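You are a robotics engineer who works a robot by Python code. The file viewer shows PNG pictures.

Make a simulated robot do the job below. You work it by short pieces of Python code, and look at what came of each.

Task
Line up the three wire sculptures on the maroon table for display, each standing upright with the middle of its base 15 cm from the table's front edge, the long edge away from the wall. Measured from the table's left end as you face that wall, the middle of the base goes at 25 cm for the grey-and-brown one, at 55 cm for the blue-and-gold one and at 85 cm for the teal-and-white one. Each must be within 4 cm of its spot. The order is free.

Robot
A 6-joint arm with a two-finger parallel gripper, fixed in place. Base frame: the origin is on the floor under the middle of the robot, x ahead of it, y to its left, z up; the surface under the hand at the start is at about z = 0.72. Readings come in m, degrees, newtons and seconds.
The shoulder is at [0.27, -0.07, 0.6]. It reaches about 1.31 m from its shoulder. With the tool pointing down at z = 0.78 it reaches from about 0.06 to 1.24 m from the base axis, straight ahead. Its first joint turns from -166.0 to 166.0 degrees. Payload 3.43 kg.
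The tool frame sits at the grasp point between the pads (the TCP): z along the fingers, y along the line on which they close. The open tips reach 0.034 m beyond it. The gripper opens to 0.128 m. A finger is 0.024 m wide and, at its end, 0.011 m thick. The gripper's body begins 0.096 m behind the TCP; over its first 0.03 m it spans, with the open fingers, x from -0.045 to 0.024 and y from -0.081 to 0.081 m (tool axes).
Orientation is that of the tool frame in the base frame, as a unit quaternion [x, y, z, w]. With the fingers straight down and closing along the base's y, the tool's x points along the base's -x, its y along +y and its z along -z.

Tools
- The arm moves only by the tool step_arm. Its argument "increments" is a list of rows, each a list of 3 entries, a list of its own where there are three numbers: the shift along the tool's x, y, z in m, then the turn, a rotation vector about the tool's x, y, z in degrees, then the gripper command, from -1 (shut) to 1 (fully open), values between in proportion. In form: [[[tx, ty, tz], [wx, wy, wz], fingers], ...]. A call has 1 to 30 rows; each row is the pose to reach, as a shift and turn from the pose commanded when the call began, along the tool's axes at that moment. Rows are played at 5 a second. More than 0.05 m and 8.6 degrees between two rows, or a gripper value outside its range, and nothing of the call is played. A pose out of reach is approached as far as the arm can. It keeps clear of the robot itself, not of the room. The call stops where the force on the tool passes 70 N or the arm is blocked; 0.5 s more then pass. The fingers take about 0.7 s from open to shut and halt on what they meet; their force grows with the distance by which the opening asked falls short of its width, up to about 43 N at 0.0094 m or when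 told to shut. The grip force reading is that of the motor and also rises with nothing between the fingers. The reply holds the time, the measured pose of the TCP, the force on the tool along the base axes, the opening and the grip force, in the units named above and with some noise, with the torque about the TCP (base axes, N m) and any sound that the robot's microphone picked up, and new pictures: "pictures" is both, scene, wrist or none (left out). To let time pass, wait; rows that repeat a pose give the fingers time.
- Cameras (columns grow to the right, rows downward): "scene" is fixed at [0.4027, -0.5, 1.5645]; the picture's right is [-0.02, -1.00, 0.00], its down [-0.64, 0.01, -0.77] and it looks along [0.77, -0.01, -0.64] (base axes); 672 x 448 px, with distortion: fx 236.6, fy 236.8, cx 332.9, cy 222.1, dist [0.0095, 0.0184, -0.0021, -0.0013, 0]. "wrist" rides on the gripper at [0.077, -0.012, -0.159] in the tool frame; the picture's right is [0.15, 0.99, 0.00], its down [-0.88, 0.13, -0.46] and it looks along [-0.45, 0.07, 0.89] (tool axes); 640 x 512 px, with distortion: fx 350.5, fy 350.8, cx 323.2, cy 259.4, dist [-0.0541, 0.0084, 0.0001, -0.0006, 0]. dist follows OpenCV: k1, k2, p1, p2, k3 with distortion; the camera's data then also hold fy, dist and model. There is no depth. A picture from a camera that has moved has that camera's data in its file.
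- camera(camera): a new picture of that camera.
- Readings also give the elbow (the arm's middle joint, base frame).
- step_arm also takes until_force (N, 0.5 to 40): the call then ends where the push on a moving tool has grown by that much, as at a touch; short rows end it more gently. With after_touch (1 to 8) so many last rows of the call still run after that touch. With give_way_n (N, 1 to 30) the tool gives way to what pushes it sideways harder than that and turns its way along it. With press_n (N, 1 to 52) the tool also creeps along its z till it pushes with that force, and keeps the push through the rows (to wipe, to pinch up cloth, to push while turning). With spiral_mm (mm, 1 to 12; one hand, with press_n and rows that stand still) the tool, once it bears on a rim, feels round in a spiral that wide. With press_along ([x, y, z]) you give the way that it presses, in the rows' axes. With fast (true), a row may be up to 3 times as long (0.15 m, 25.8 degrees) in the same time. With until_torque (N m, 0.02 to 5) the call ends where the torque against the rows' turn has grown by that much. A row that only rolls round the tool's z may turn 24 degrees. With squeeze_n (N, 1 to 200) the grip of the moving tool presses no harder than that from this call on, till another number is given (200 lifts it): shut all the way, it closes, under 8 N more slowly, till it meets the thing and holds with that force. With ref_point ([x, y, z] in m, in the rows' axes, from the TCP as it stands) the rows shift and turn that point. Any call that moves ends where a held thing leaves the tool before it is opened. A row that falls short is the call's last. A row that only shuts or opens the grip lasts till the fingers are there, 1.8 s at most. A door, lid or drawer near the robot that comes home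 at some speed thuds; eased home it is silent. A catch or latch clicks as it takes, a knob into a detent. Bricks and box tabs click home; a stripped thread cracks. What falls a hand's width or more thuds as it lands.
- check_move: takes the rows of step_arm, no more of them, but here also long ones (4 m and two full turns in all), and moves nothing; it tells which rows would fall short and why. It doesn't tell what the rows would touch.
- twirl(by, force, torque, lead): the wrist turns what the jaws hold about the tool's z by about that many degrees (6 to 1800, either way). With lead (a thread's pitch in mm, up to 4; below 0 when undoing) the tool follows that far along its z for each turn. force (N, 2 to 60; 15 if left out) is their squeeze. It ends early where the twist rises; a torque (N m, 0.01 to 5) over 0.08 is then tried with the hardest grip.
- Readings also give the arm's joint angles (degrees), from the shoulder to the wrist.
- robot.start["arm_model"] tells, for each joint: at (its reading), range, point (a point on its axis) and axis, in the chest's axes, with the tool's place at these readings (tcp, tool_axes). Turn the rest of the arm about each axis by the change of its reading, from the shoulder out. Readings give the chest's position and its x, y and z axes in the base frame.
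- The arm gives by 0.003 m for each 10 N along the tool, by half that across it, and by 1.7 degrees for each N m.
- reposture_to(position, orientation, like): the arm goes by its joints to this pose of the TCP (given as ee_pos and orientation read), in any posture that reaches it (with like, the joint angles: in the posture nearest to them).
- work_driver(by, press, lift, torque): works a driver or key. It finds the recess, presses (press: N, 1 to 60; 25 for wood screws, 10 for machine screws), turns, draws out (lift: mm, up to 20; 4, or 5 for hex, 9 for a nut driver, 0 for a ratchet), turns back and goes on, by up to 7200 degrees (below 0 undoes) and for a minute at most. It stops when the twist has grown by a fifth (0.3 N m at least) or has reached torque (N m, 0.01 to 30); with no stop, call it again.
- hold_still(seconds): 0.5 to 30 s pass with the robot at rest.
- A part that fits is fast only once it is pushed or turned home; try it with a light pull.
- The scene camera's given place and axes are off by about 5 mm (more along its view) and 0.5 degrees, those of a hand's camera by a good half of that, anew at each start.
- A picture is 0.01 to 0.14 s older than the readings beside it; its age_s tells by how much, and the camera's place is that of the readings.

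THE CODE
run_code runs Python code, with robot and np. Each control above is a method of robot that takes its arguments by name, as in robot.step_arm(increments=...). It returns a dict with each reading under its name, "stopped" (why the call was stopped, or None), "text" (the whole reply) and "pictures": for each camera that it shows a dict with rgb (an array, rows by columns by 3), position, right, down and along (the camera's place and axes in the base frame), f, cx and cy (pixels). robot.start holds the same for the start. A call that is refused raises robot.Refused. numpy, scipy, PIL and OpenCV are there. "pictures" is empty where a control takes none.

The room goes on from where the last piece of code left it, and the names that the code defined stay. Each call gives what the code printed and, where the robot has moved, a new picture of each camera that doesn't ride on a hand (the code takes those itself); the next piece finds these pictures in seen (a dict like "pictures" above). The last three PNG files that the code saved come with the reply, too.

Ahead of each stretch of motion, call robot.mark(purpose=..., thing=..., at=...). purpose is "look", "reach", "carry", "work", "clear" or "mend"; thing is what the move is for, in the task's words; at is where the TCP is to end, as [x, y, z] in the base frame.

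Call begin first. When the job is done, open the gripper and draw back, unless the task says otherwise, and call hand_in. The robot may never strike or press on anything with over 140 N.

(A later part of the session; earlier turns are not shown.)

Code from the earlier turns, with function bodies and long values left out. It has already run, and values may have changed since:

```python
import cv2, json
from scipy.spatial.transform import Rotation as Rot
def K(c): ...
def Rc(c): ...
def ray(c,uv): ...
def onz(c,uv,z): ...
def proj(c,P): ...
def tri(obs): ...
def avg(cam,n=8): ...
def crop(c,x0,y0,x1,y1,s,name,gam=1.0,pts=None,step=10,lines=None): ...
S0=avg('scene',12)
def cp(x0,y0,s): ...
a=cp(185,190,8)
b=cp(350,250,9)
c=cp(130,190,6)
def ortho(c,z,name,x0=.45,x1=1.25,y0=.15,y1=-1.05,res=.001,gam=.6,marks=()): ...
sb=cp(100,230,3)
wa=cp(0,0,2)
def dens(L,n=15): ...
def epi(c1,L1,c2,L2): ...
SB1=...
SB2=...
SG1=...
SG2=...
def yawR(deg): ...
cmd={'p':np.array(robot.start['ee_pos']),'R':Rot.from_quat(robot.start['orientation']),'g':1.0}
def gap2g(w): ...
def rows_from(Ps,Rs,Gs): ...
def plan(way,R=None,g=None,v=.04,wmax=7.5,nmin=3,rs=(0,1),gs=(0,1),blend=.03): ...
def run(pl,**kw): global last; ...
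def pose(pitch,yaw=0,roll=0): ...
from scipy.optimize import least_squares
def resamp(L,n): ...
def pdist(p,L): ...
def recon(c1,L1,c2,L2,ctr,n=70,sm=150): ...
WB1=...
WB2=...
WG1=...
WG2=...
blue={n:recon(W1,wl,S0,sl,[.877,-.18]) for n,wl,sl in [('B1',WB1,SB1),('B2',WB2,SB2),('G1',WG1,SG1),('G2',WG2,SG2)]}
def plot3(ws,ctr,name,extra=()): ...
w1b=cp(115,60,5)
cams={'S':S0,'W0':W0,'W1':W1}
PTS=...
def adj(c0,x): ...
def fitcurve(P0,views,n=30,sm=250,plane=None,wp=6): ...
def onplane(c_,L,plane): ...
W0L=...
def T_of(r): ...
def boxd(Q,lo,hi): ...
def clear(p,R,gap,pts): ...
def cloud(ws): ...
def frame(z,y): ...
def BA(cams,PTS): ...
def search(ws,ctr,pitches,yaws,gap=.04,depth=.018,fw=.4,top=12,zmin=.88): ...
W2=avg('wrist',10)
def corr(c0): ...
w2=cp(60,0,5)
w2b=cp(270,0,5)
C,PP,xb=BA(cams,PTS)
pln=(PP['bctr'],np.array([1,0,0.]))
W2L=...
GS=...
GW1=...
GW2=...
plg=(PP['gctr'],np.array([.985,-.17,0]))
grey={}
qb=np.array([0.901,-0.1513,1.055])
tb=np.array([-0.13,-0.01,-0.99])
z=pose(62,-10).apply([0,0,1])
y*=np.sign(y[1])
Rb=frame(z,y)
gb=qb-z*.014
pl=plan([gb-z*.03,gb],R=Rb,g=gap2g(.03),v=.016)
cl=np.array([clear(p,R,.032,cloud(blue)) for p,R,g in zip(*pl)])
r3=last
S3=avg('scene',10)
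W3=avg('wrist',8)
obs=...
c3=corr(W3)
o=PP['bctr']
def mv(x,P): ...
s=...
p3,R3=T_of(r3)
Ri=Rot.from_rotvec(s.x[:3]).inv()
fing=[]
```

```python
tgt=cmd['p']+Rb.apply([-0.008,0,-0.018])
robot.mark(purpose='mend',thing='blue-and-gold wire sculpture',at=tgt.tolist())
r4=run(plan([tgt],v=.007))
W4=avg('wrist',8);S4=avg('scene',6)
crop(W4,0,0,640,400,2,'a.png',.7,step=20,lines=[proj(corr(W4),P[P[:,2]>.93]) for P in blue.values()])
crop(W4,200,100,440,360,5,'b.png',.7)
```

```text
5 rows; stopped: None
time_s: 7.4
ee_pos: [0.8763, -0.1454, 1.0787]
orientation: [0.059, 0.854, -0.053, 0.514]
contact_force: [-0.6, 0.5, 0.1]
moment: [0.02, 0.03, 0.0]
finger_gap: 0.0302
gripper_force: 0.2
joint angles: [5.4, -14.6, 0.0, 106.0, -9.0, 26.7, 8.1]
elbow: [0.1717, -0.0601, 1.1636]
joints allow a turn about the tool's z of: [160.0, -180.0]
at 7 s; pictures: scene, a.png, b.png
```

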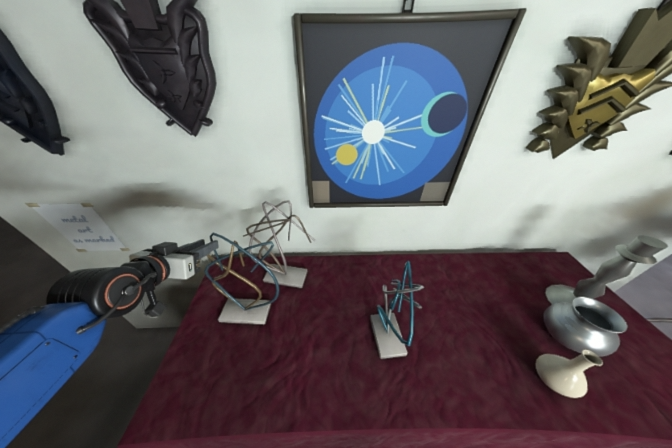

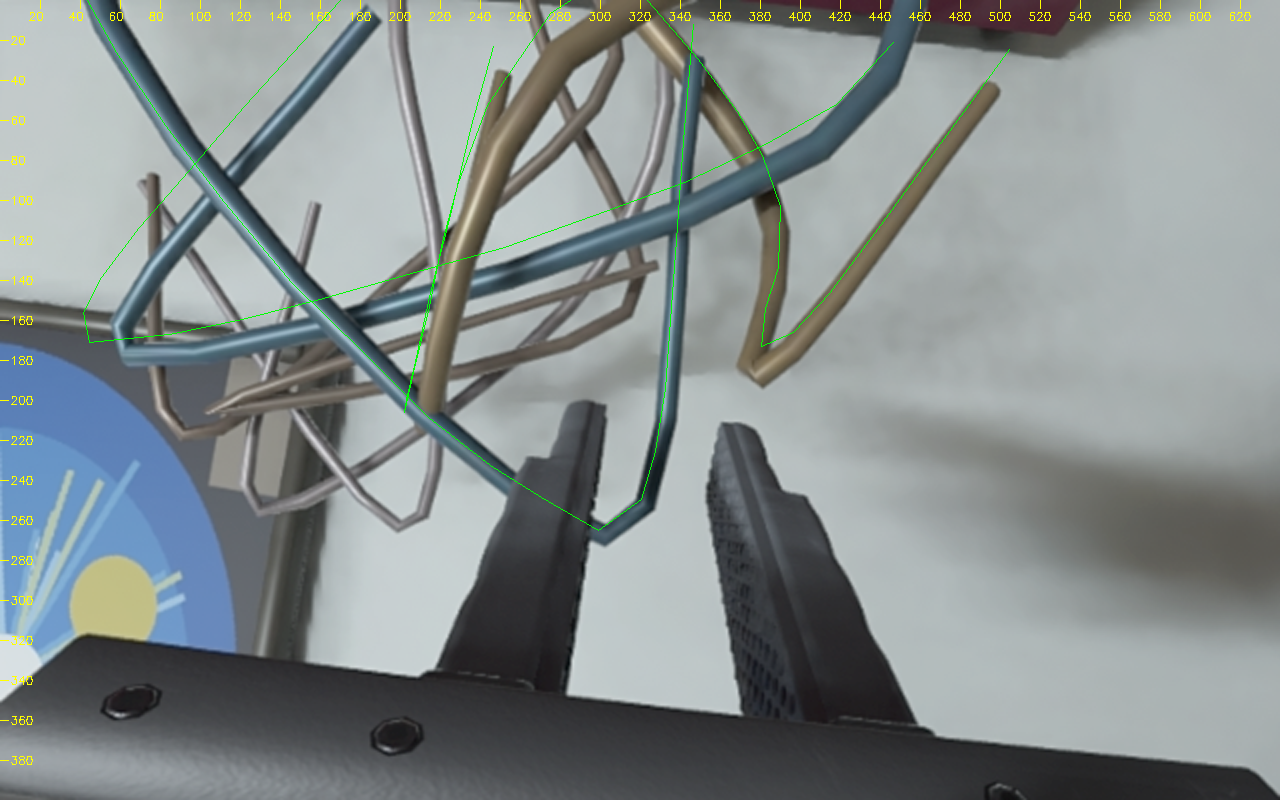

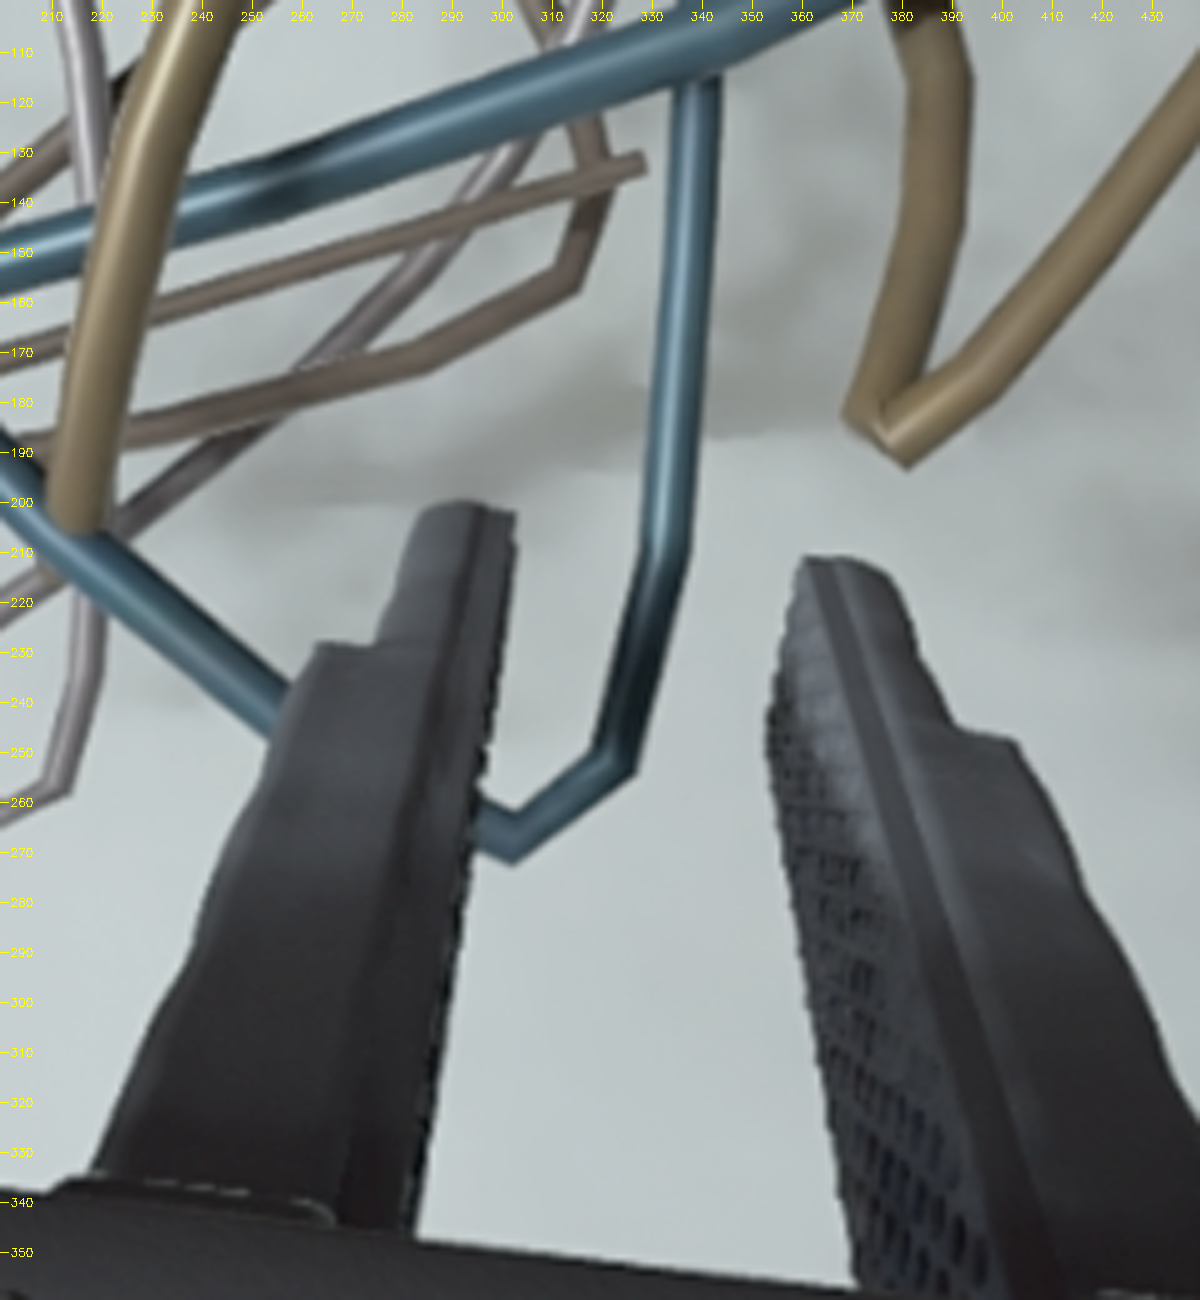

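```python
from scipy.spatial import ConvexHull
def basebox(ctr,ang,L,Wd,th=.014):
    R=Rot.from_euler('z',ang,degrees=True);return np.array([ctr+R.apply([sx*Wd/2,sy*L/2,dz]) for sx in(-1,1) for sy in(-1,1) for dz in(0,-th)])
Hb=ConvexHull(np.vstack([cloud(blue),basebox(PP['bctr'],-3,.164,.082)]))
Hg=ConvexHull(np.vstack([cloud(grey),basebox(PP['gctr'],-10,.164,.078)]))
def hd(H,P): return (np.array(P)@H.equations[:,:3].T+H.equations[:,3]).max(1)
for F in fing: print('first',hd(Hb,F[1:5]))
obs4={'B1e':wa(695,59),'B2e':wa(375,11),'G1e':wa(993,86),'G2e':wa(504,72),'B1a':wa(604,537),'B1b':wa(646,505),'B2a':wa(131,358),'B2b':wa(121,325)}
c4=corr(W4)
s=least_squares(lambda x:np.r_[(proj(c4,mv(x,[PP[k] for k in obs4]))-np.array(list(obs4.values()))).ravel(),x[3:]*100],np.zeros(6));print(np.degrees(s.x[:3]),s.x[3:])
p4,R4=T_of(r4);Ri=Rot.from_rotvec(s.x[:3]).inv()
for sy in(-1,1):
    F=p4+R4.apply([[-.012,sy*.015,.034],[.012,sy*.015,.034],[.012,sy*.026,.034],[-.012,sy*.026,.034]]);F=Ri.apply(F-o-s.x[3:])+o;print(F,hd(Hb,F))
AM=robot.start['arm_model'];cpos=np.array(robot.start['chest position']);cax=np.array(robot.start['chest axes'])
JI=[0,1,3,4,5,6];at=np.array(AM['at'])[JI];rng=np.array(AM['range'])[JI];jp=np.array(AM['point'])[JI];ja=np.array(AM['axis'])[JI]
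def rod(ax,t):
    ax=ax/np.linalg.norm(ax);Kx=np.array([[0,-ax[2],ax[1]],[ax[2],0,-ax[0]],[-ax[1],ax[0],0]]);return np.eye(3)+np.sin(t)*Kx+(1-np.cos(t))*Kx@Kx
def fk(q):
    R=cax.T.copy();t=cpos.copy();J=[];A=[]
    for i in range(6):
        J.append(R@jp[i]+t);A.append(R@ja[i]);Ri=rod(ja[i],np.radians(q[i]-at[i]));t=t+R@(jp[i]-Ri@jp[i]);R=R@Ri
    return R@np.array(AM['tcp'])+t,R@np.array(AM['tool_axes']).T,np.array(J),np.array(A)
def ik(p,R,q0):
    q=np.array(q0,float);M=R.as_matrix()
    for it in range(80):
        pp,RR,J,A=fk(q);e=np.r_[p-pp,.3*cv2.Rodrigues(M@RR.T)[0].ravel()]
        if np.linalg.norm(e)<1e-4: break
        Jm=np.r_[np.cross(A,pp-J).T,.3*A.T];d=Jm.T@np.linalg.solve(Jm@Jm.T+1e-4*np.eye(6),e);q+=np.degrees(d)*min(1,.3/np.abs(d).max())
    return q,np.linalg.norm(e)
def qnow(): return np.array(last['joint angles'])[JI]
print(fk(qnow())[0],last['ee_pos'])
def side(n_az,n_el,phi,flip=False):
    # closing axis by azimuth/elevation; phi: 0 = from above, +90 = from the left (+y), -90 = from the right
    n=np.array([np.cos(np.radians(n_el))*np.cos(np.radians(n_az)),np.cos(np.radians(n_el))*np.sin(np.radians(n_az)),np.sin(np.radians(n_el))])
    return Rot.from_rotvec(-n*np.radians(phi))*frame([0,0,-1],-n if flip else n)
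for nm,g,az in(('blue',[.897,-.17,1.07],-4),('grey',[1.05,-.30,1.085],-8)):
  for phi in(-90,-70,-50,0,30,50,60,70,80,90):
    R=side(az,-9,phi,phi<0);q,e=ik(np.array(g),R,[5,10,60,-phi*.8,80,0]);print(nm,phi,q.round(0),round(e,3),'wrist',fk(q)[2][4],'elb',fk(q)[2][2])
```

```text
first [-0.001 -0.001 -0.001 -0.001]
first [-0.    -0.001 -0.001  0.008]
[0.446 2.68  0.208] [-0.     0.002  0.003]
[[ 0.894 -0.166  1.072]
 [ 0.884 -0.165  1.05 ]
 [ 0.882 -0.175  1.05 ]
 [ 0.892 -0.176  1.072]] [0.001 0.002 0.002 0.001]
[[ 0.899 -0.136  1.071]
 [ 0.889 -0.135  1.049]
 [ 0.89  -0.124  1.049]
 [ 0.901 -0.125  1.07 ]] [0.01  0.002 0.006 0.019]
[ 0.875 -0.145  1.082] [0.8763, -0.1454, 1.0787]
blue -90 [ 30.  18.  85.  84. 115. -95.] 0.0 wrist [ 0.879 -0.42   1.07 ] elb [ 0.458 -0.178  1.132]
blue -70 [ 28.  18.  74.  67. 115. -93.] 0.0 wrist [ 0.894 -0.406  1.155] elb [ 0.463 -0.174  1.131]
blue -50 [ 25.  18.  65.  49. 116. -92.] 0.0 wrist [ 0.909 -0.364  1.229] elb [ 0.473 -0.163  1.13 ]
blue 0 [  9.  18.  55.  -1. 116.  85.] 0.0 wrist [ 0.936 -0.173  1.318] elb [ 0.489 -0.103  1.13 ]
blue 30 [ -2.  16.  62. -31. 111.  84.] 0.0 wrist [ 0.94  -0.047  1.285] elb [ 0.473 -0.063  1.138]
blue 50 [ -8.  15.  70. -50. 108.  87.] 0.0 wrist [0.936 0.02  1.229] elb [ 0.458 -0.044  1.143]
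blue 60 [-10.  14.  75. -59. 107.  89.] 0.0 wrist [0.932 0.045 1.194] elb [ 0.452 -0.038  1.144]
blue 70 [-12.  14.  80. -68. 106.  91.] 0.0 wrist [0.927 0.064 1.155] elb [ 0.447 -0.033  1.146]
blue 80 [-13.  14.  86. -77. 106.  93.] 0.0 wrist [0.921 0.076 1.113] elb [ 0.444 -0.031  1.146]
blue 90 [-13.  14.  91. -86. 107.  96.] 0.0 wrist [0.914 0.08  1.07 ] elb [ 0.443 -0.029  1.147]
grey -90 [ 33.  40.  47.  92. 115. -77.] 0.0 wrist [ 1.015 -0.549  1.085] elb [ 0.608 -0.287  1.011]
grey -70 [ 31.  47.  22.  79. 121. -68.] 0.0 wrist [ 1.03  -0.535  1.17 ] elb [ 0.655 -0.305  0.956]
grey -50 [ 29.  54.  -1.  65. 133. -63.] 0.038 wrist [ 1.022 -0.481  1.224] elb [ 0.701 -0.305  0.898]
grey 0 [ 16.  44.  12.  -1. 132.  81.] 0.065 wrist [ 1.044 -0.292  1.296] elb [ 0.682 -0.188  0.982]
grey 30 [  8.  40.  22. -34. 121.  71.] 0.031 wrist [ 1.075 -0.176  1.279] elb [ 0.668 -0.122  1.011]
grey 50 [  3.  40.  27. -56. 114.  67.] 0.0 wrist [ 1.102 -0.113  1.244] elb [ 0.673 -0.091  1.01 ]
grey 60 [  1.  36.  39. -63. 108.  72.] 0.0 wrist [ 1.1   -0.087  1.209] elb [ 0.64  -0.078  1.039]
grey 70 [ -0.  33.  49. -72. 103.  76.] 0.0 wrist [ 1.096 -0.068  1.17 ] elb [ 0.62  -0.069  1.056]
grey 80 [ -1.  31.  57. -80. 101.  81.] 0.0 wrist [ 1.091 -0.056  1.128] elb [ 0.605 -0.064  1.067]
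grey 90 [ -1.  30.  64. -89.  99.  85.] 0.0 wrist [ 1.085 -0.051  1.085] elb [ 0.596 -0.062  1.074]
at 7 s; pictures: none, as the robot has not moved
```

```python
def span(H,O,d,pad=.002):
    A=H.equations[:,:3];b_=H.equations[:,3]-pad;num=-(O@A.T+b_);den=A@d
    hi=(num[:,den>1e-9]/den[den>1e-9]).min(1);lo=(num[:,den<-1e-9]/den[den<-1e-9]).max(1)
    bad=hi<lo;hi[bad]=np.nan;lo[bad]=np.nan;return lo,hi
def centroid(H):
    c0=H.points[H.vertices].mean(0);T=H.points[H.simplices]-c0;v=np.abs(np.linalg.det(T));return c0+(T.sum(1)/4*v[:,None]).sum(0)/v.sum()
for H,ct in((Hb,PP['bctr']),(Hg,PP['gctr'])):
    print('centroid',centroid(H),H.volume)
    ys=np.round(ct[1],2)+np.arange(.1,-.151,-.02);print('     ',ys)
    for z in np.arange(1.10,.97,-.015):
        lo,hi=span(H,np.c_[np.zeros(len(ys)),ys,np.full(len(ys),z)],np.array([1.,0,0]))
        print('%.3f'%z,' '.join('   ...  ' if np.isnan(l) else '%4d+%2d '%(l*1000,(h-l)*1000) for l,h in zip(lo,hi)))
print('frame corner',tri([(S0,a(1003,138)),(W2,w2(565,895))]),tri([(C['S'],a(1003,138)),(C['W2'],w2(565,895))]))
print('wall at floor',onz(C['S'],[sb(108,294),sb(230,291)],0),onz(C['W0'],[wa(795,519),wa(860,527)],0),onz(C['W1'],[wa(1040,90),wa(1195,126)],0))
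print('table back',onz(C['W1'],[wa(833,351),wa(100,248)],.728))
crop(S4,0,0,340,260,4,'a.png',.8,step=20)
```

```text
centroid [ 0.882 -0.202  0.868] 0.003853823421269524
      [-0.08 -0.1  -0.12 -0.14 -0.16 -0.18 -0.2  -0.22 -0.24 -0.26 -0.28 -0.3  -0.32]
1.100    ...      ...      ...      ...      ...      ...      ...      ...      ...      ...      ...      ...      ...  
1.085    ...      ...      ...      ...    899+ 5   899+ 5   901+ 1     ...      ...      ...      ...      ...      ...  
1.070    ...      ...      ...      ...    893+12   890+14   890+13   891+11   893+ 7   895+ 4   897+ 1     ...      ...  
1.055    ...      ...      ...    890+12   886+20   882+23   882+22   881+21   883+18   885+15   887+12   889+ 9   890+ 6 
1.040    ...      ...      ...    883+21   880+27   876+30   874+31   874+29   876+26   878+23   880+20   882+17   884+13 
1.025    ...      ...    881+15   877+29   873+35   869+37   866+40   867+37   869+34   871+31   874+27   876+23   879+20 
1.010    ...      ...    878+21   873+35   868+41   864+44   859+47   860+45   863+41   865+38   868+34   870+30   873+26 
0.995    ...    880+ 8   875+26   870+40   865+45   860+49   856+52   857+50   858+47   860+44   862+41   864+37   867+31 
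0.980    ...    878+14   873+30   868+43   863+48   858+52   854+54   854+53   855+51   856+49   857+46   859+43   862+34 
centroid [ 1.044 -0.316  0.879] 0.0039349264922332585
      [-0.21 -0.23 -0.25 -0.27 -0.29 -0.31 -0.33 -0.35 -0.37 -0.39 -0.41 -0.43 -0.45]
1.100    ...      ...      ...      ...   1054+ 5  1048+12  1045+16  1042+19  1039+14     ...      ...      ...      ...  
1.085    ...      ...      ...      ...   1051+14  1043+23  1036+31  1029+33  1024+31     ...      ...      ...      ...  
1.070    ...      ...      ...   1054+11  1047+22  1039+31  1031+36  1024+39  1017+39  1011+34     ...      ...      ...  
1.055    ...      ...      ...   1050+20  1043+31  1035+37  1028+41  1020+44  1013+43  1010+37     ...      ...      ...  
1.040    ...      ...   1054+15  1047+28  1039+38  1031+42  1024+45  1017+47  1012+46  1009+40  1009+19     ...      ...  
1.025    ...      ...   1050+24  1043+36  1035+42  1028+46  1021+48  1015+50  1011+48  1008+42  1008+32     ...      ...  
1.010    ...   1054+19  1047+32  1039+42  1032+46  1026+49  1019+51  1014+53  1010+50  1006+44  1007+34     ...      ...  
0.995 1058+13  1050+27  1043+39  1036+45  1030+49  1023+51  1017+54  1012+54  1009+52  1005+47  1006+36  1015+14     ...  
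0.980 1054+22  1047+35  1040+43  1034+48  1028+51  1021+54  1015+57  1011+56  1008+54  1004+49  1006+38  1014+20     ...  
frame corner (array([ 1.189, -0.421,  0.985]), [array([0.8, 1.2]), array([2.1, 3.2])]) (array([ 1.19 , -0.426,  0.983]), [array([-0.1, -0.1]), array([-0.2, -0.2])])
wall at floor [[1.213 0.781 0.   ]
 [1.206 0.523 0.   ]] [[1.207 0.268 0.   ]
 [1.205 0.407 0.   ]] [[1.206 0.467 0.   ]
 [1.208 0.768 0.   ]]
table back [[ 1.152  0.038  0.728]
 [ 1.156 -0.739  0.728]]
at 7 s; pictures: a.png
```

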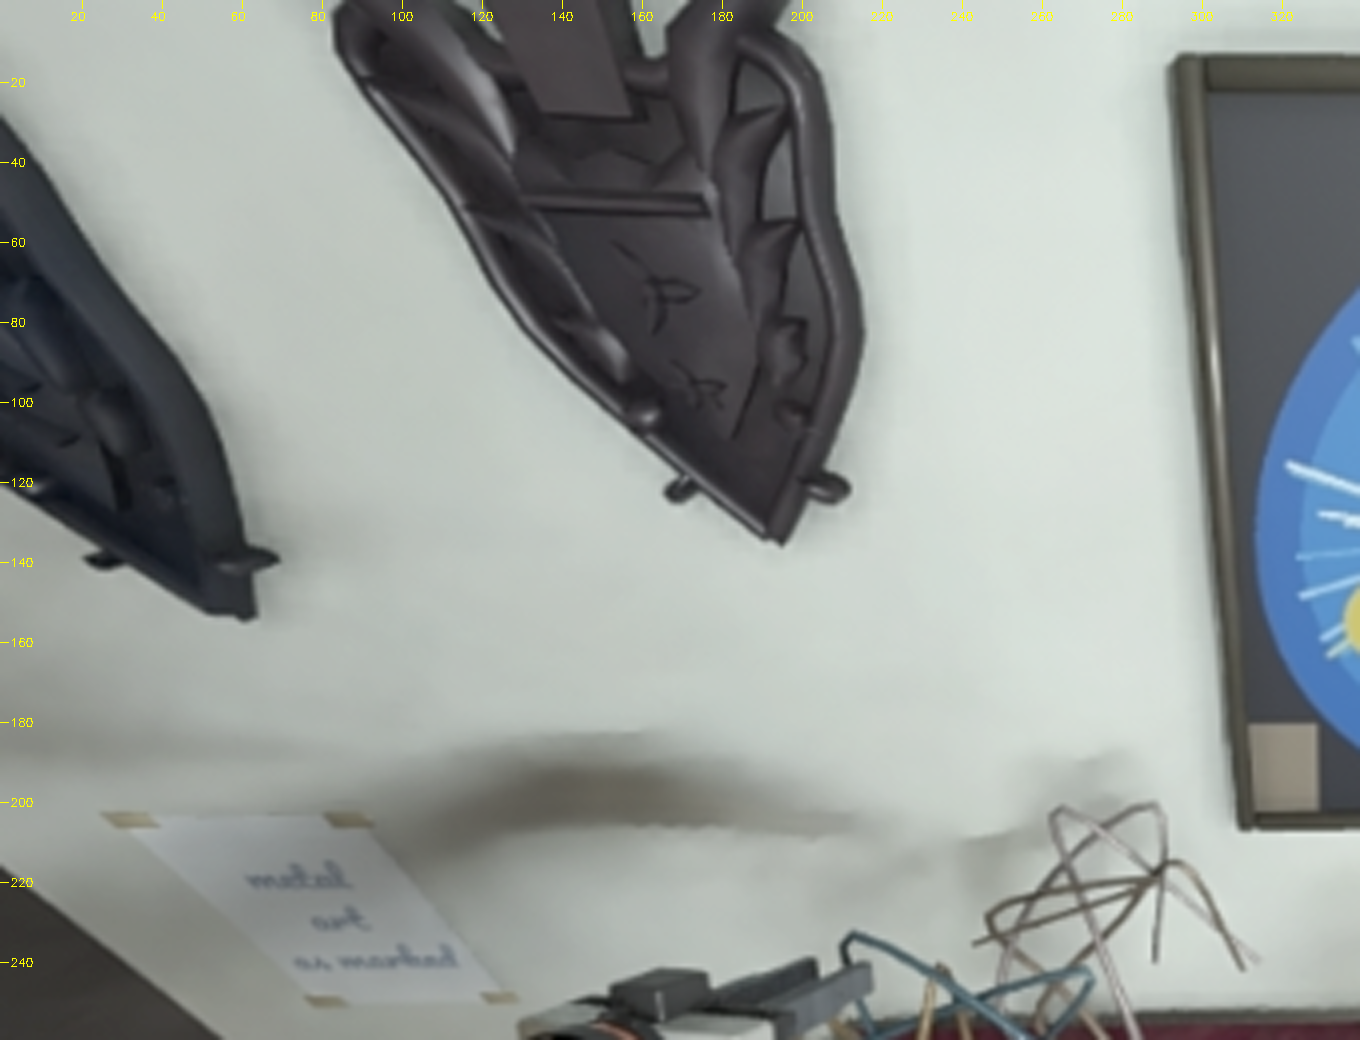

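```python
def boxpts(lo,hi,st=.01):
    g=np.stack(np.meshgrid(*[np.linspace(l,h,max(2,int(np.ceil((h-l)/st))+1)) for l,h in zip(lo,hi)]),-1).reshape(-1,3)
    return g[(np.isclose(g,lo)|np.isclose(g,hi)).any(1)]
BODY=boxpts([-.045,-.09,-.18],[.03,.09,-.096],.015);CAM=boxpts([.03,-.05,-.2],[.115,.035,-.135],.015);WR=boxpts([-.06,-.07,-.31],[.06,.07,-.18],.03)
FP=np.vstack([boxpts([-.012,0,0],[.012,.012,.034],.008),boxpts([-.013,0,-.096],[.013,.02,.005],.008)])
def hclear(p,R,gap,Hs):
    F=FP+[0,gap/2,0];F=np.vstack([F,F*[1,-1,1]])
    return np.array([min(hd(H,p+R.apply(X)).min() for H in Hs) for X in(F,BODY,CAM,WR)])-.003
def pinch(H,p,R):
    G=np.stack(np.meshgrid(np.linspace(-.012,.012,7),[0],np.linspace(-.09,.034,63)),-1).reshape(-1,3)
    lo,hi=span(H,p+R.apply(G),R.apply([0,1,0]));l=np.nanmin(lo);h=np.nanmax(hi)
    A=G[lo<l+.0007];B=G[hi>h-.0007];pc=p+R.apply([0,(l+h)/2,0])
    print('width %.4f mid %.4f'%(h-l,(h+l)/2),'| -y pad x',A[:,0].min().round(3),A[:,0].max().round(3),'z',A[:,2].min().round(3),A[:,2].max().round(3),'| +y pad x',B[:,0].min().round(3),B[:,0].max().round(3),'z',B[:,2].min().round(3),B[:,2].max().round(3),pc)
    return pc
def show(pl,Hs,gap=None):
    q=qnow()
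    for p,R,g in zip(*pl):
        q,e=ik(p,R,q);J=fk(q)[2];fa=np.linspace(J[3],J[4],10)
        print(p,q.round(0),hclear(p,R,gap or (g+1)*.064,Hs),'fore %.2f'%min(hd(H,fa).min() for H in Hs),'wr',J[4])
    print(robot.check_move(increments=rows_from(*pl))['text'])
def chain(*specs):
    save=dict(cmd);out=[[],[],[]]
    for way,kw in specs:
        pl=plan(way,**kw)
        for o_,x in zip(out,pl): o_+=list(x)
        cmd.update(p=pl[0][-1],R=pl[1][-1],g=pl[2][-1])
    cmd.update(save);return out
for phi in(70,75,80,85,90): pinch(Hb,np.array([.89,-.188,1.05]),side(-4,-10,phi))
Rb=side(-4,-10,80);gb=pinch(Hb,np.array([.89,-.188,1.05]),Rb);zb=Rb.apply([0,0,1]);pre=gb-zb*.105
back=cmd['p']+cmd['R'].apply([0,0,-.04])
pl=plan([back,[.85,-.085,1.09],pre],R=Rb,g=gap2g(.075),rs=(.15,1),gs=(.3,1),blend=.025,wmax=8)
show(pl,[Hb,Hg]);print([hclear(gb-zb*d,Rb,.075,[Hb,Hg]) for d in(0,.03,.06)])
```

```text
width 0.0372 mid 0.0033 | -y pad x 0.012 0.012 z 0.02 0.034 | +y pad x 0.012 0.012 z 0.028 0.034 [ 0.893 -0.188  1.049]
width 0.0358 mid 0.0034 | -y pad x 0.012 0.012 z 0.012 0.034 | +y pad x 0.012 0.012 z 0.026 0.034 [ 0.893 -0.188  1.049]
width 0.0345 mid 0.0035 | -y pad x 0.012 0.012 z 0.004 0.032 | +y pad x 0.012 0.012 z 0.02 0.034 [ 0.893 -0.188  1.049]
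width 0.0333 mid 0.0034 | -y pad x 0.012 0.012 z 0.0 0.028 | +y pad x 0.012 0.012 z 0.012 0.034 [ 0.893 -0.188  1.049]
width 0.0325 mid 0.0031 | -y pad x 0.012 0.012 z -0.004 0.022 | +y pad x 0.012 0.012 z -0.026 0.034 [ 0.893 -0.188  1.049]
width 0.0345 mid 0.0035 | -y pad x 0.012 0.012 z 0.004 0.032 | +y pad x 0.012 0.012 z 0.02 0.034 [ 0.893 -0.188  1.049]
[ 0.876 -0.147  1.078] [  6. -14. 106.  -9.  26.   8.] [-0.012  0.113  0.156  0.197] fore 0.27 wr [ 0.658 -0.108  1.195]
[ 0.873 -0.146  1.079] [  6. -15. 106.  -9.  27.   8.] [-0.01   0.116  0.16   0.2  ] fore 0.28 wr [ 0.655 -0.108  1.197]
[ 0.869 -0.145  1.081] [  6. -15. 106.  -9.  27.   8.] [-0.006  0.121  0.165  0.205] fore 0.28 wr [ 0.651 -0.107  1.199]
[ 0.863 -0.144  1.084] [  6. -16. 106.  -9.  28.   8.] [-0.001  0.128  0.171  0.211] fore 0.29 wr [ 0.645 -0.106  1.202]
[ 0.857 -0.142  1.088] [  4. -16. 107. -16.  29.  15.] [0.008 0.136 0.179 0.22 ] fore 0.30 wr [ 0.64  -0.095  1.205]
[ 0.85  -0.137  1.091] [ -1. -16. 107. -34.  33.  35.] [0.016 0.144 0.184 0.227] fore 0.30 wr [ 0.639 -0.063  1.205]
[ 0.846 -0.129  1.093] [ -7. -16. 106. -49.  41.  52.] [0.027 0.144 0.184 0.223] fore 0.31 wr [ 0.644 -0.027  1.203]
[ 0.845 -0.119  1.093] [-12. -14. 105. -59.  50.  63.] [0.029 0.143 0.178 0.219] fore 0.30 wr [0.658 0.012 1.198]
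[ 0.847 -0.108  1.092] [-16. -11. 104. -65.  61.  71.] [0.032 0.145 0.173 0.217] fore 0.30 wr [0.677 0.049 1.19 ]
[ 0.85  -0.098  1.091] [-20.  -8. 102. -69.  70.  77.] [0.034 0.147 0.166 0.219] fore 0.31 wr [0.702 0.084 1.181]
[ 0.856 -0.09   1.088] [-21.  -4.  99. -71.  79.  82.] [0.035 0.143 0.161 0.212] fore 0.30 wr [0.733 0.112 1.171]
[ 0.865 -0.086  1.084] [-22.   0.  97. -73.  86.  85.] [0.034 0.136 0.152 0.202] fore 0.30 wr [0.768 0.133 1.159]
[ 0.874 -0.085  1.08 ] [-22.   4.  93. -74.  93.  88.] [0.033 0.129 0.143 0.194] fore 0.29 wr [0.804 0.146 1.148]
[ 0.882 -0.085  1.076] [-22.   8.  90. -74.  98.  90.] [0.03  0.126 0.138 0.189] fore 0.28 wr [0.837 0.154 1.138]
[ 0.889 -0.085  1.073] [-21.  11.  88. -75. 103.  91.] [0.032 0.124 0.134 0.189] fore 0.27 wr [0.867 0.159 1.128]
[ 0.895 -0.085  1.071] [-20.  13.  85. -75. 107.  92.] [0.034 0.124 0.133 0.189] fore 0.26 wr [0.893 0.161 1.121]
[ 0.9   -0.085  1.069] [-20.  15.  83. -75. 110.  93.] [0.033 0.125 0.134 0.19 ] fore 0.26 wr [0.912 0.161 1.115]
[ 0.903 -0.085  1.068] [-19.  16.  82. -76. 112.  93.] [0.031 0.124 0.133 0.191] fore 0.25 wr [0.924 0.161 1.112]
[ 0.904 -0.085  1.067] [-19.  17.  81. -76. 113.  93.] [0.031 0.124 0.134 0.191] fore 0.25 wr [0.929 0.161 1.11 ]
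every row is in reach
[array([0.018, 0.028, 0.037, 0.095]), array([0.019, 0.056, 0.065, 0.122]), array([0.022, 0.083, 0.093, 0.15 ])]
at 7 s; pictures: scene
```

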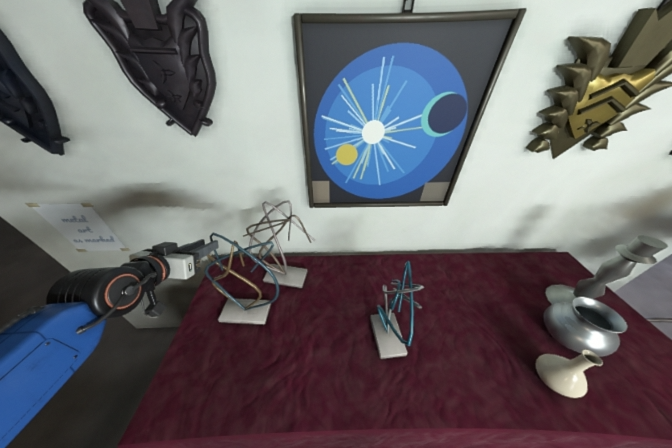

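```python
Rb=side(-4,-10,85);gb=pinch(Hb,np.array([.89,-.188,1.049]),Rb);zb=Rb.apply([0,0,1]);pre=gb-zb*.103
pl=plan([back,[.85,-.085,1.085],pre],R=Rb,g=gap2g(.075),rs=(.15,1),gs=(.3,1),blend=.025,wmax=8)
print(np.min([hclear(p,R,.075,[Hb,Hg]) for p,R,g in list(zip(*pl))[6:]],0),hclear(gb,Rb,.075,[Hb,Hg]),robot.check_move(increments=rows_from(*pl))['text'])
robot.mark(purpose='mend',thing='blue-and-gold wire sculpture',at=pre.tolist())
r5=run(pl)
W5=avg('wrist',10);S5=avg('scene',8)
crop(W5,0,0,640,400,2,'a.png',.7,step=20,lines=[proj(corr(W5),P[P[:,2]>.9]) for P in list(blue.values())+list(grey.values())])
crop(S5,60,180,330,340,5,'b.png',.8,lines=[proj(C['S'],P) for P in blue.values()])
```

```text
width 0.0338 mid 0.0032 | -y pad x 0.012 0.012 z 0.0 0.028 | +y pad x 0.012 0.012 z 0.012 0.034 [ 0.893 -0.188  1.048]
[0.027 0.112 0.124 0.173] [0.019 0.021 0.028 0.083] every row is in reach
19 rows; stopped: None
time_s: 12.4
ee_pos: [0.9011, -0.0846, 1.0596]
orientation: [0.497, 0.545, -0.535, 0.412]
contact_force: [0.1, -0.4, -0.3]
moment: [0.04, -0.03, -0.04]
finger_gap: 0.0753
gripper_force: 0.1
joint angles: [-19.8, 16.4, 0.0, 85.0, -79.5, 113.0, 94.7]
elbow: [0.4624, -0.001, 1.1364]
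joints allow a turn about the tool's z of: [70.0, -260.0]
at 12 s; pictures: scene, a.png, b.png
```

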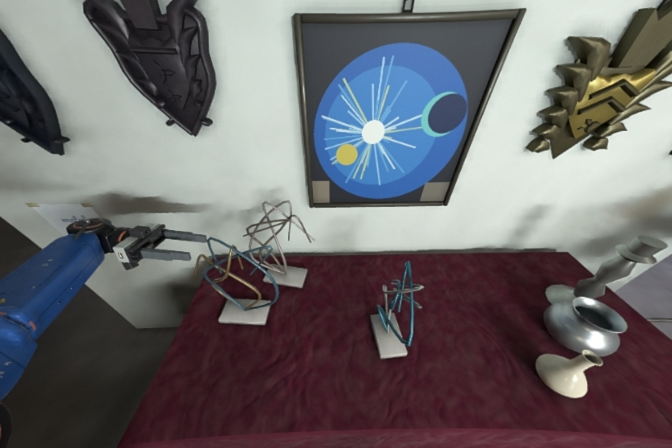

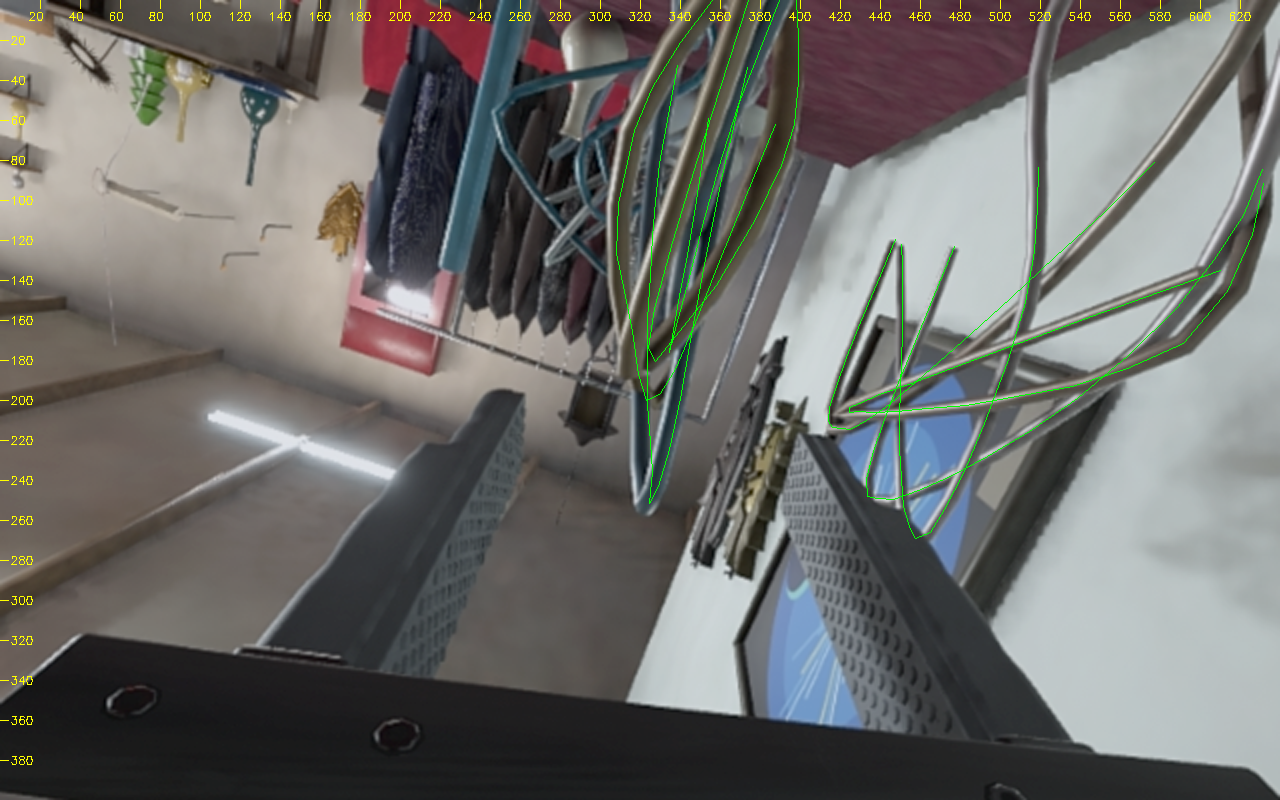

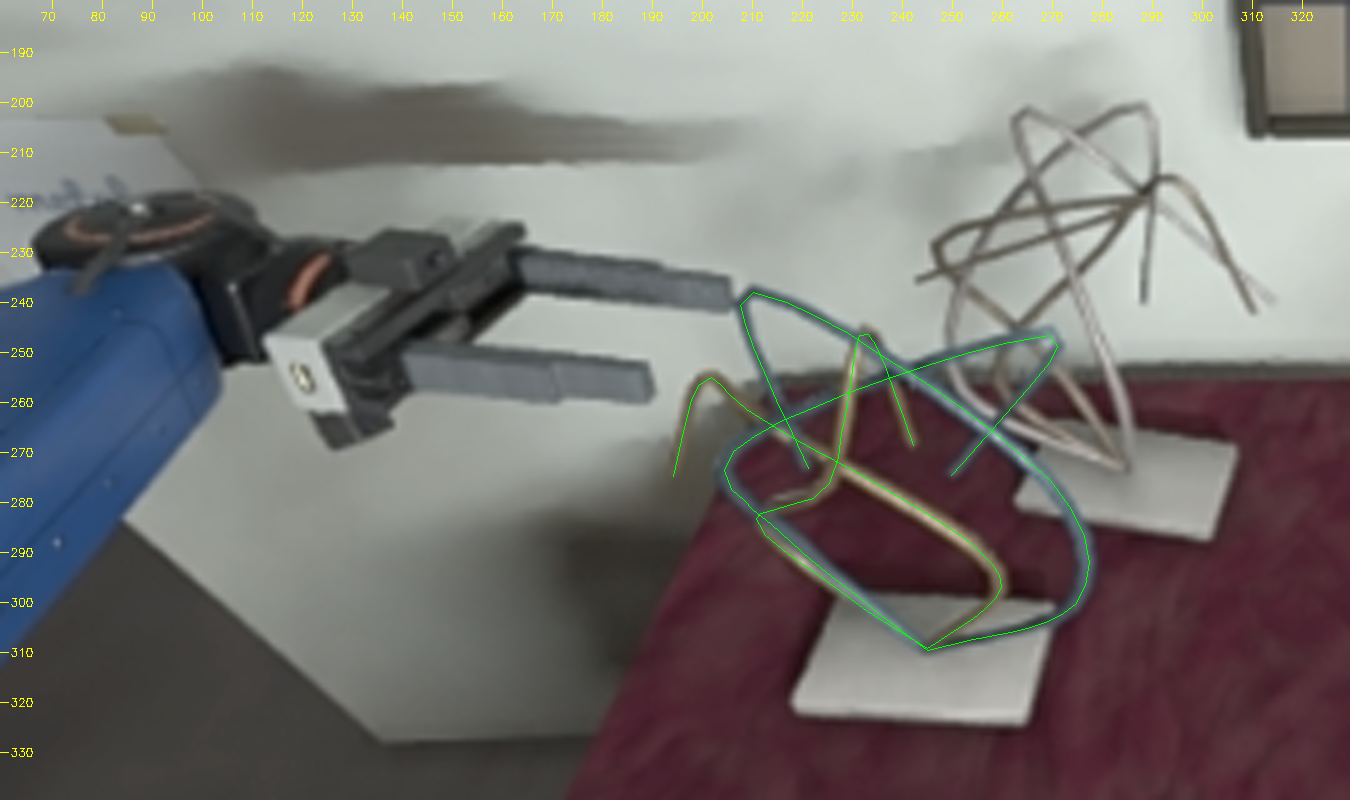

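```python
gb=gb+np.array([-.0007,0,0])
robot.mark(purpose='reach',thing='blue-and-gold wire sculpture',at=gb.tolist())
r=run(plan([gb],v=.028))
W6=avg('wrist',6)
crop(W6,0,0,640,400,2,'a.png',.7,step=20,lines=[proj(corr(W6),P[P[:,2]>.96]) for P in list(blue.values())])
def grip(g,**kw): return run(([cmd['p']],[cmd['R']],[g]),**kw)
rg=grip(-1)
W7=avg('wrist',4);S7=avg('scene',6)
crop(W7,0,0,640,400,2,'b.png',.7,step=20,lines=[proj(corr(W7),P[P[:,2]>.96]) for P in list(blue.values())])
crop(S7,60,180,330,340,5,'c.png',.8,lines=[proj(C['S'],P) for P in blue.values()])
```

```text
6 rows; stopped: None
time_s: 14.1
ee_pos: [0.8911, -0.1881, 1.0495]
orientation: [0.497, 0.545, -0.535, 0.412]
contact_force: [-0.1, 0.1, 0.3]
moment: [-0.05, 0.02, 0.03]
finger_gap: 0.0753
gripper_force: 0.1
joint angles: [-11.6, 12.8, 0.0, 91.1, -80.9, 104.7, 95.9]
elbow: [0.4413, -0.0356, 1.1484]
joints allow a turn about the tool's z of: [70.0, -260.0]
1 rows; stopped: None
time_s: 15.3
ee_pos: [0.8906, -0.1886, 1.0499]
orientation: [0.5, 0.542, -0.534, 0.412]
contact_force: [-2.0, -1.2, 1.6]
mean force: [-0.32, -0.37, 0.26]
moment: [-0.03, -0.02, -0.06]
finger_gap: 0.0274
gripper_force: 43.2
joint angles: [-11.6, 12.8, 0.0, 91.0, -80.8, 104.8, 96.2]
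elbow: [0.4413, -0.0356, 1.1484]
joints allow a turn about the tool's z of: [70.0, -260.0]
at 15 s; pictures: scene, a.png, b.png, c.png
```

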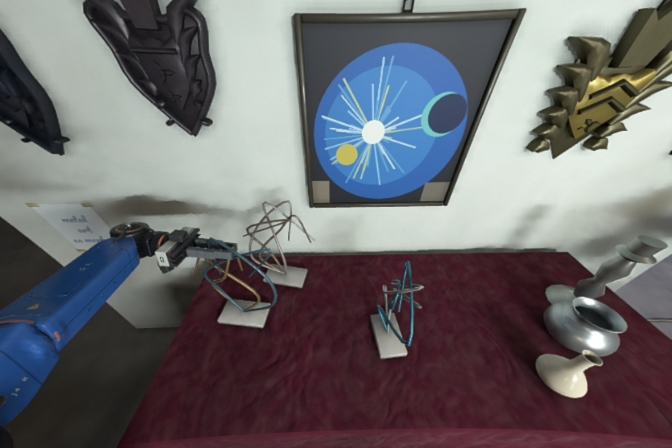

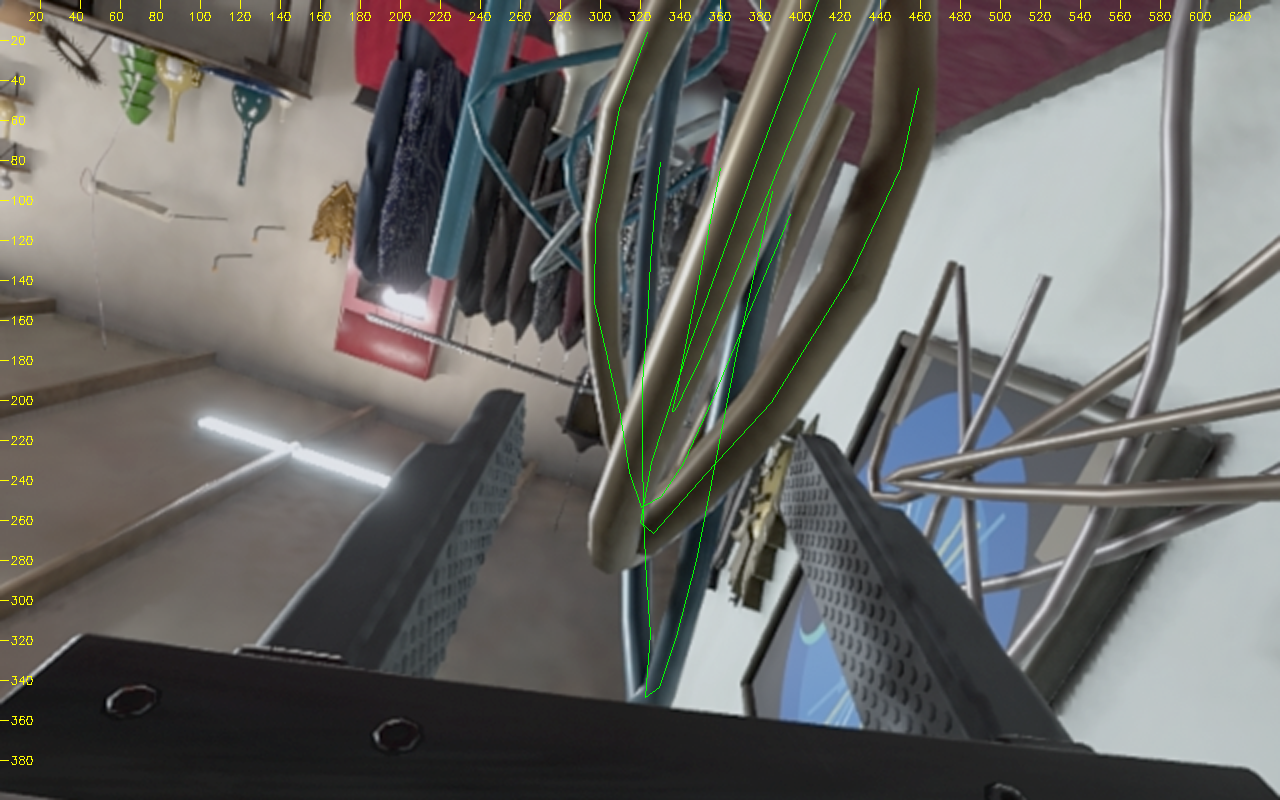

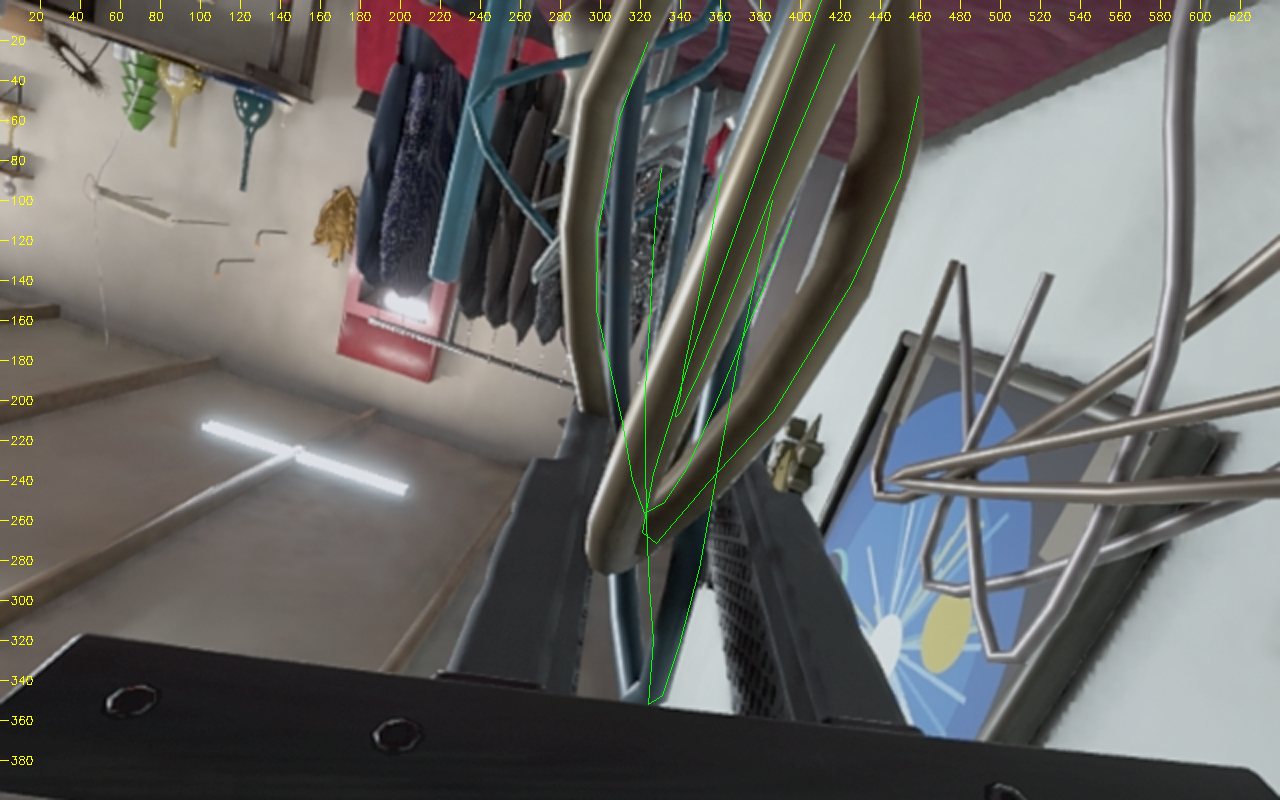

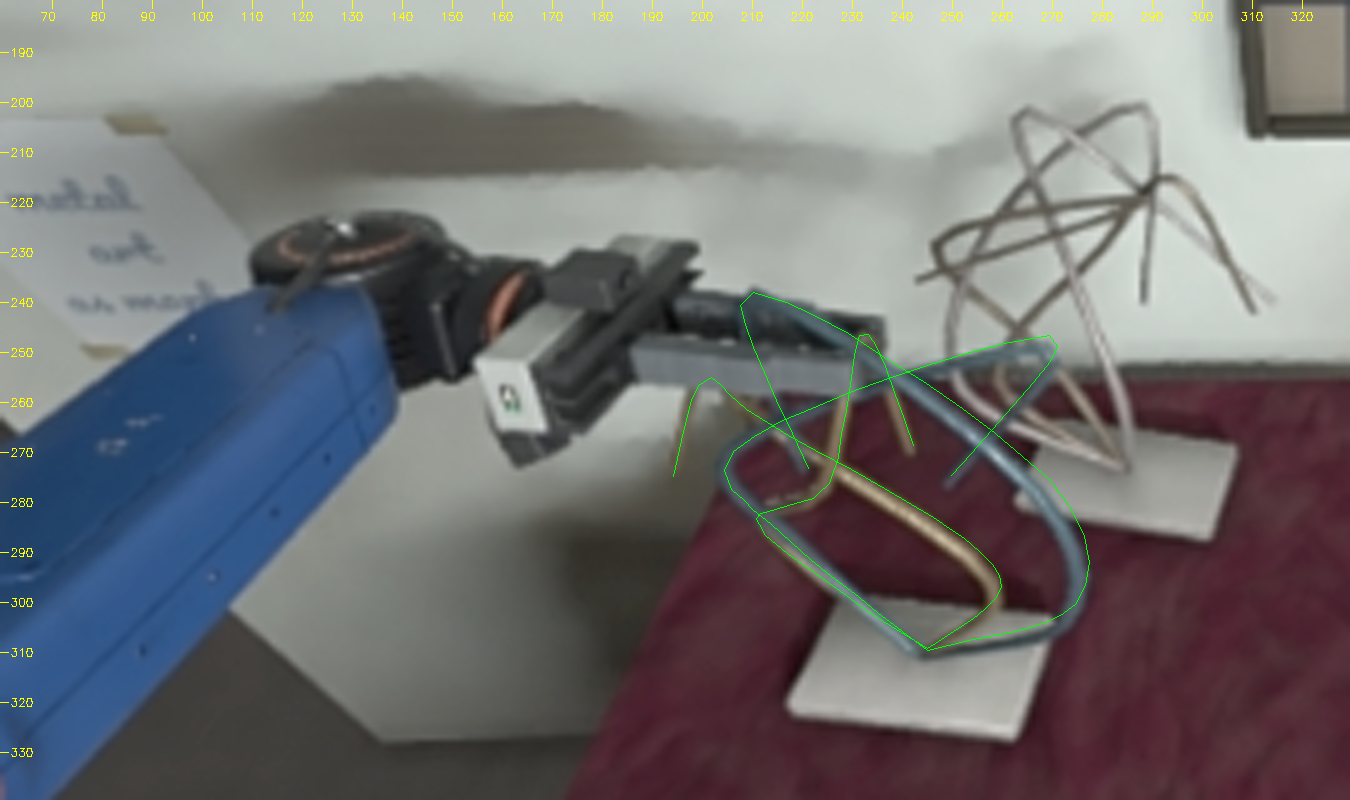

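```python
print('teal front kink',tri([(C['S'],b(532,855)),(corr(W6),wa(474,103)),(corr(W5),wa(498,113))]))
print('teal white apex',tri([(C['S'],b(660,335)),(corr(W6),wa(534,277)),(corr(W5),wa(547,263))]))
print('teal back kink',tri([(C['S'],b(256,502)),(corr(W6),wa(722,45))]))
robot.mark(purpose='carry',thing='blue-and-gold wire sculpture',at=[0.703,-0.512,1.048])
rl=run(plan([cmd['p']+[-.004,-.004,.03]],v=.012))
S8=avg('scene',6);W8=avg('wrist',3)
crop(S8,150,190,330,340,7,'a.png',.8,lines=[proj(C['S'],P+[-.004,-.004,.03]) for P in blue.values()])
crop(W8,0,0,640,400,2,'b.png',.7,step=20)
```

```text
teal front kink (array([ 0.662, -0.698,  0.937]), [array([ 0.2, -1.4]), array([-1. , -0.4]), array([-0.4, -1. ])])
teal white apex (array([ 0.744, -0.73 ,  1.062]), [array([-0. , -0.9]), array([-1. , -0.7]), array([ 0.2, -0.2])])
teal back kink (array([ 0.843, -0.665,  0.833]), [array([ 0.3, -3.8]), array([-4.7, -7. ])])
4 rows; stopped: None
time_s: 16.8
ee_pos: [0.8868, -0.1911, 1.081]
orientation: [0.499, 0.543, -0.534, 0.413]
contact_force: [0.3, 0.1, -9.2]
moment: [0.01, -0.07, -0.01]
finger_gap: 0.0263
gripper_force: 42.8
joint angles: [-11.4, 11.9, 0.0, 88.7, -81.8, 105.0, 92.8]
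elbow: [0.4303, -0.0406, 1.1508]
joints allow a turn about the tool's z of: [80.0, -260.0]
at 17 s; pictures: scene, a.png, b.png
```

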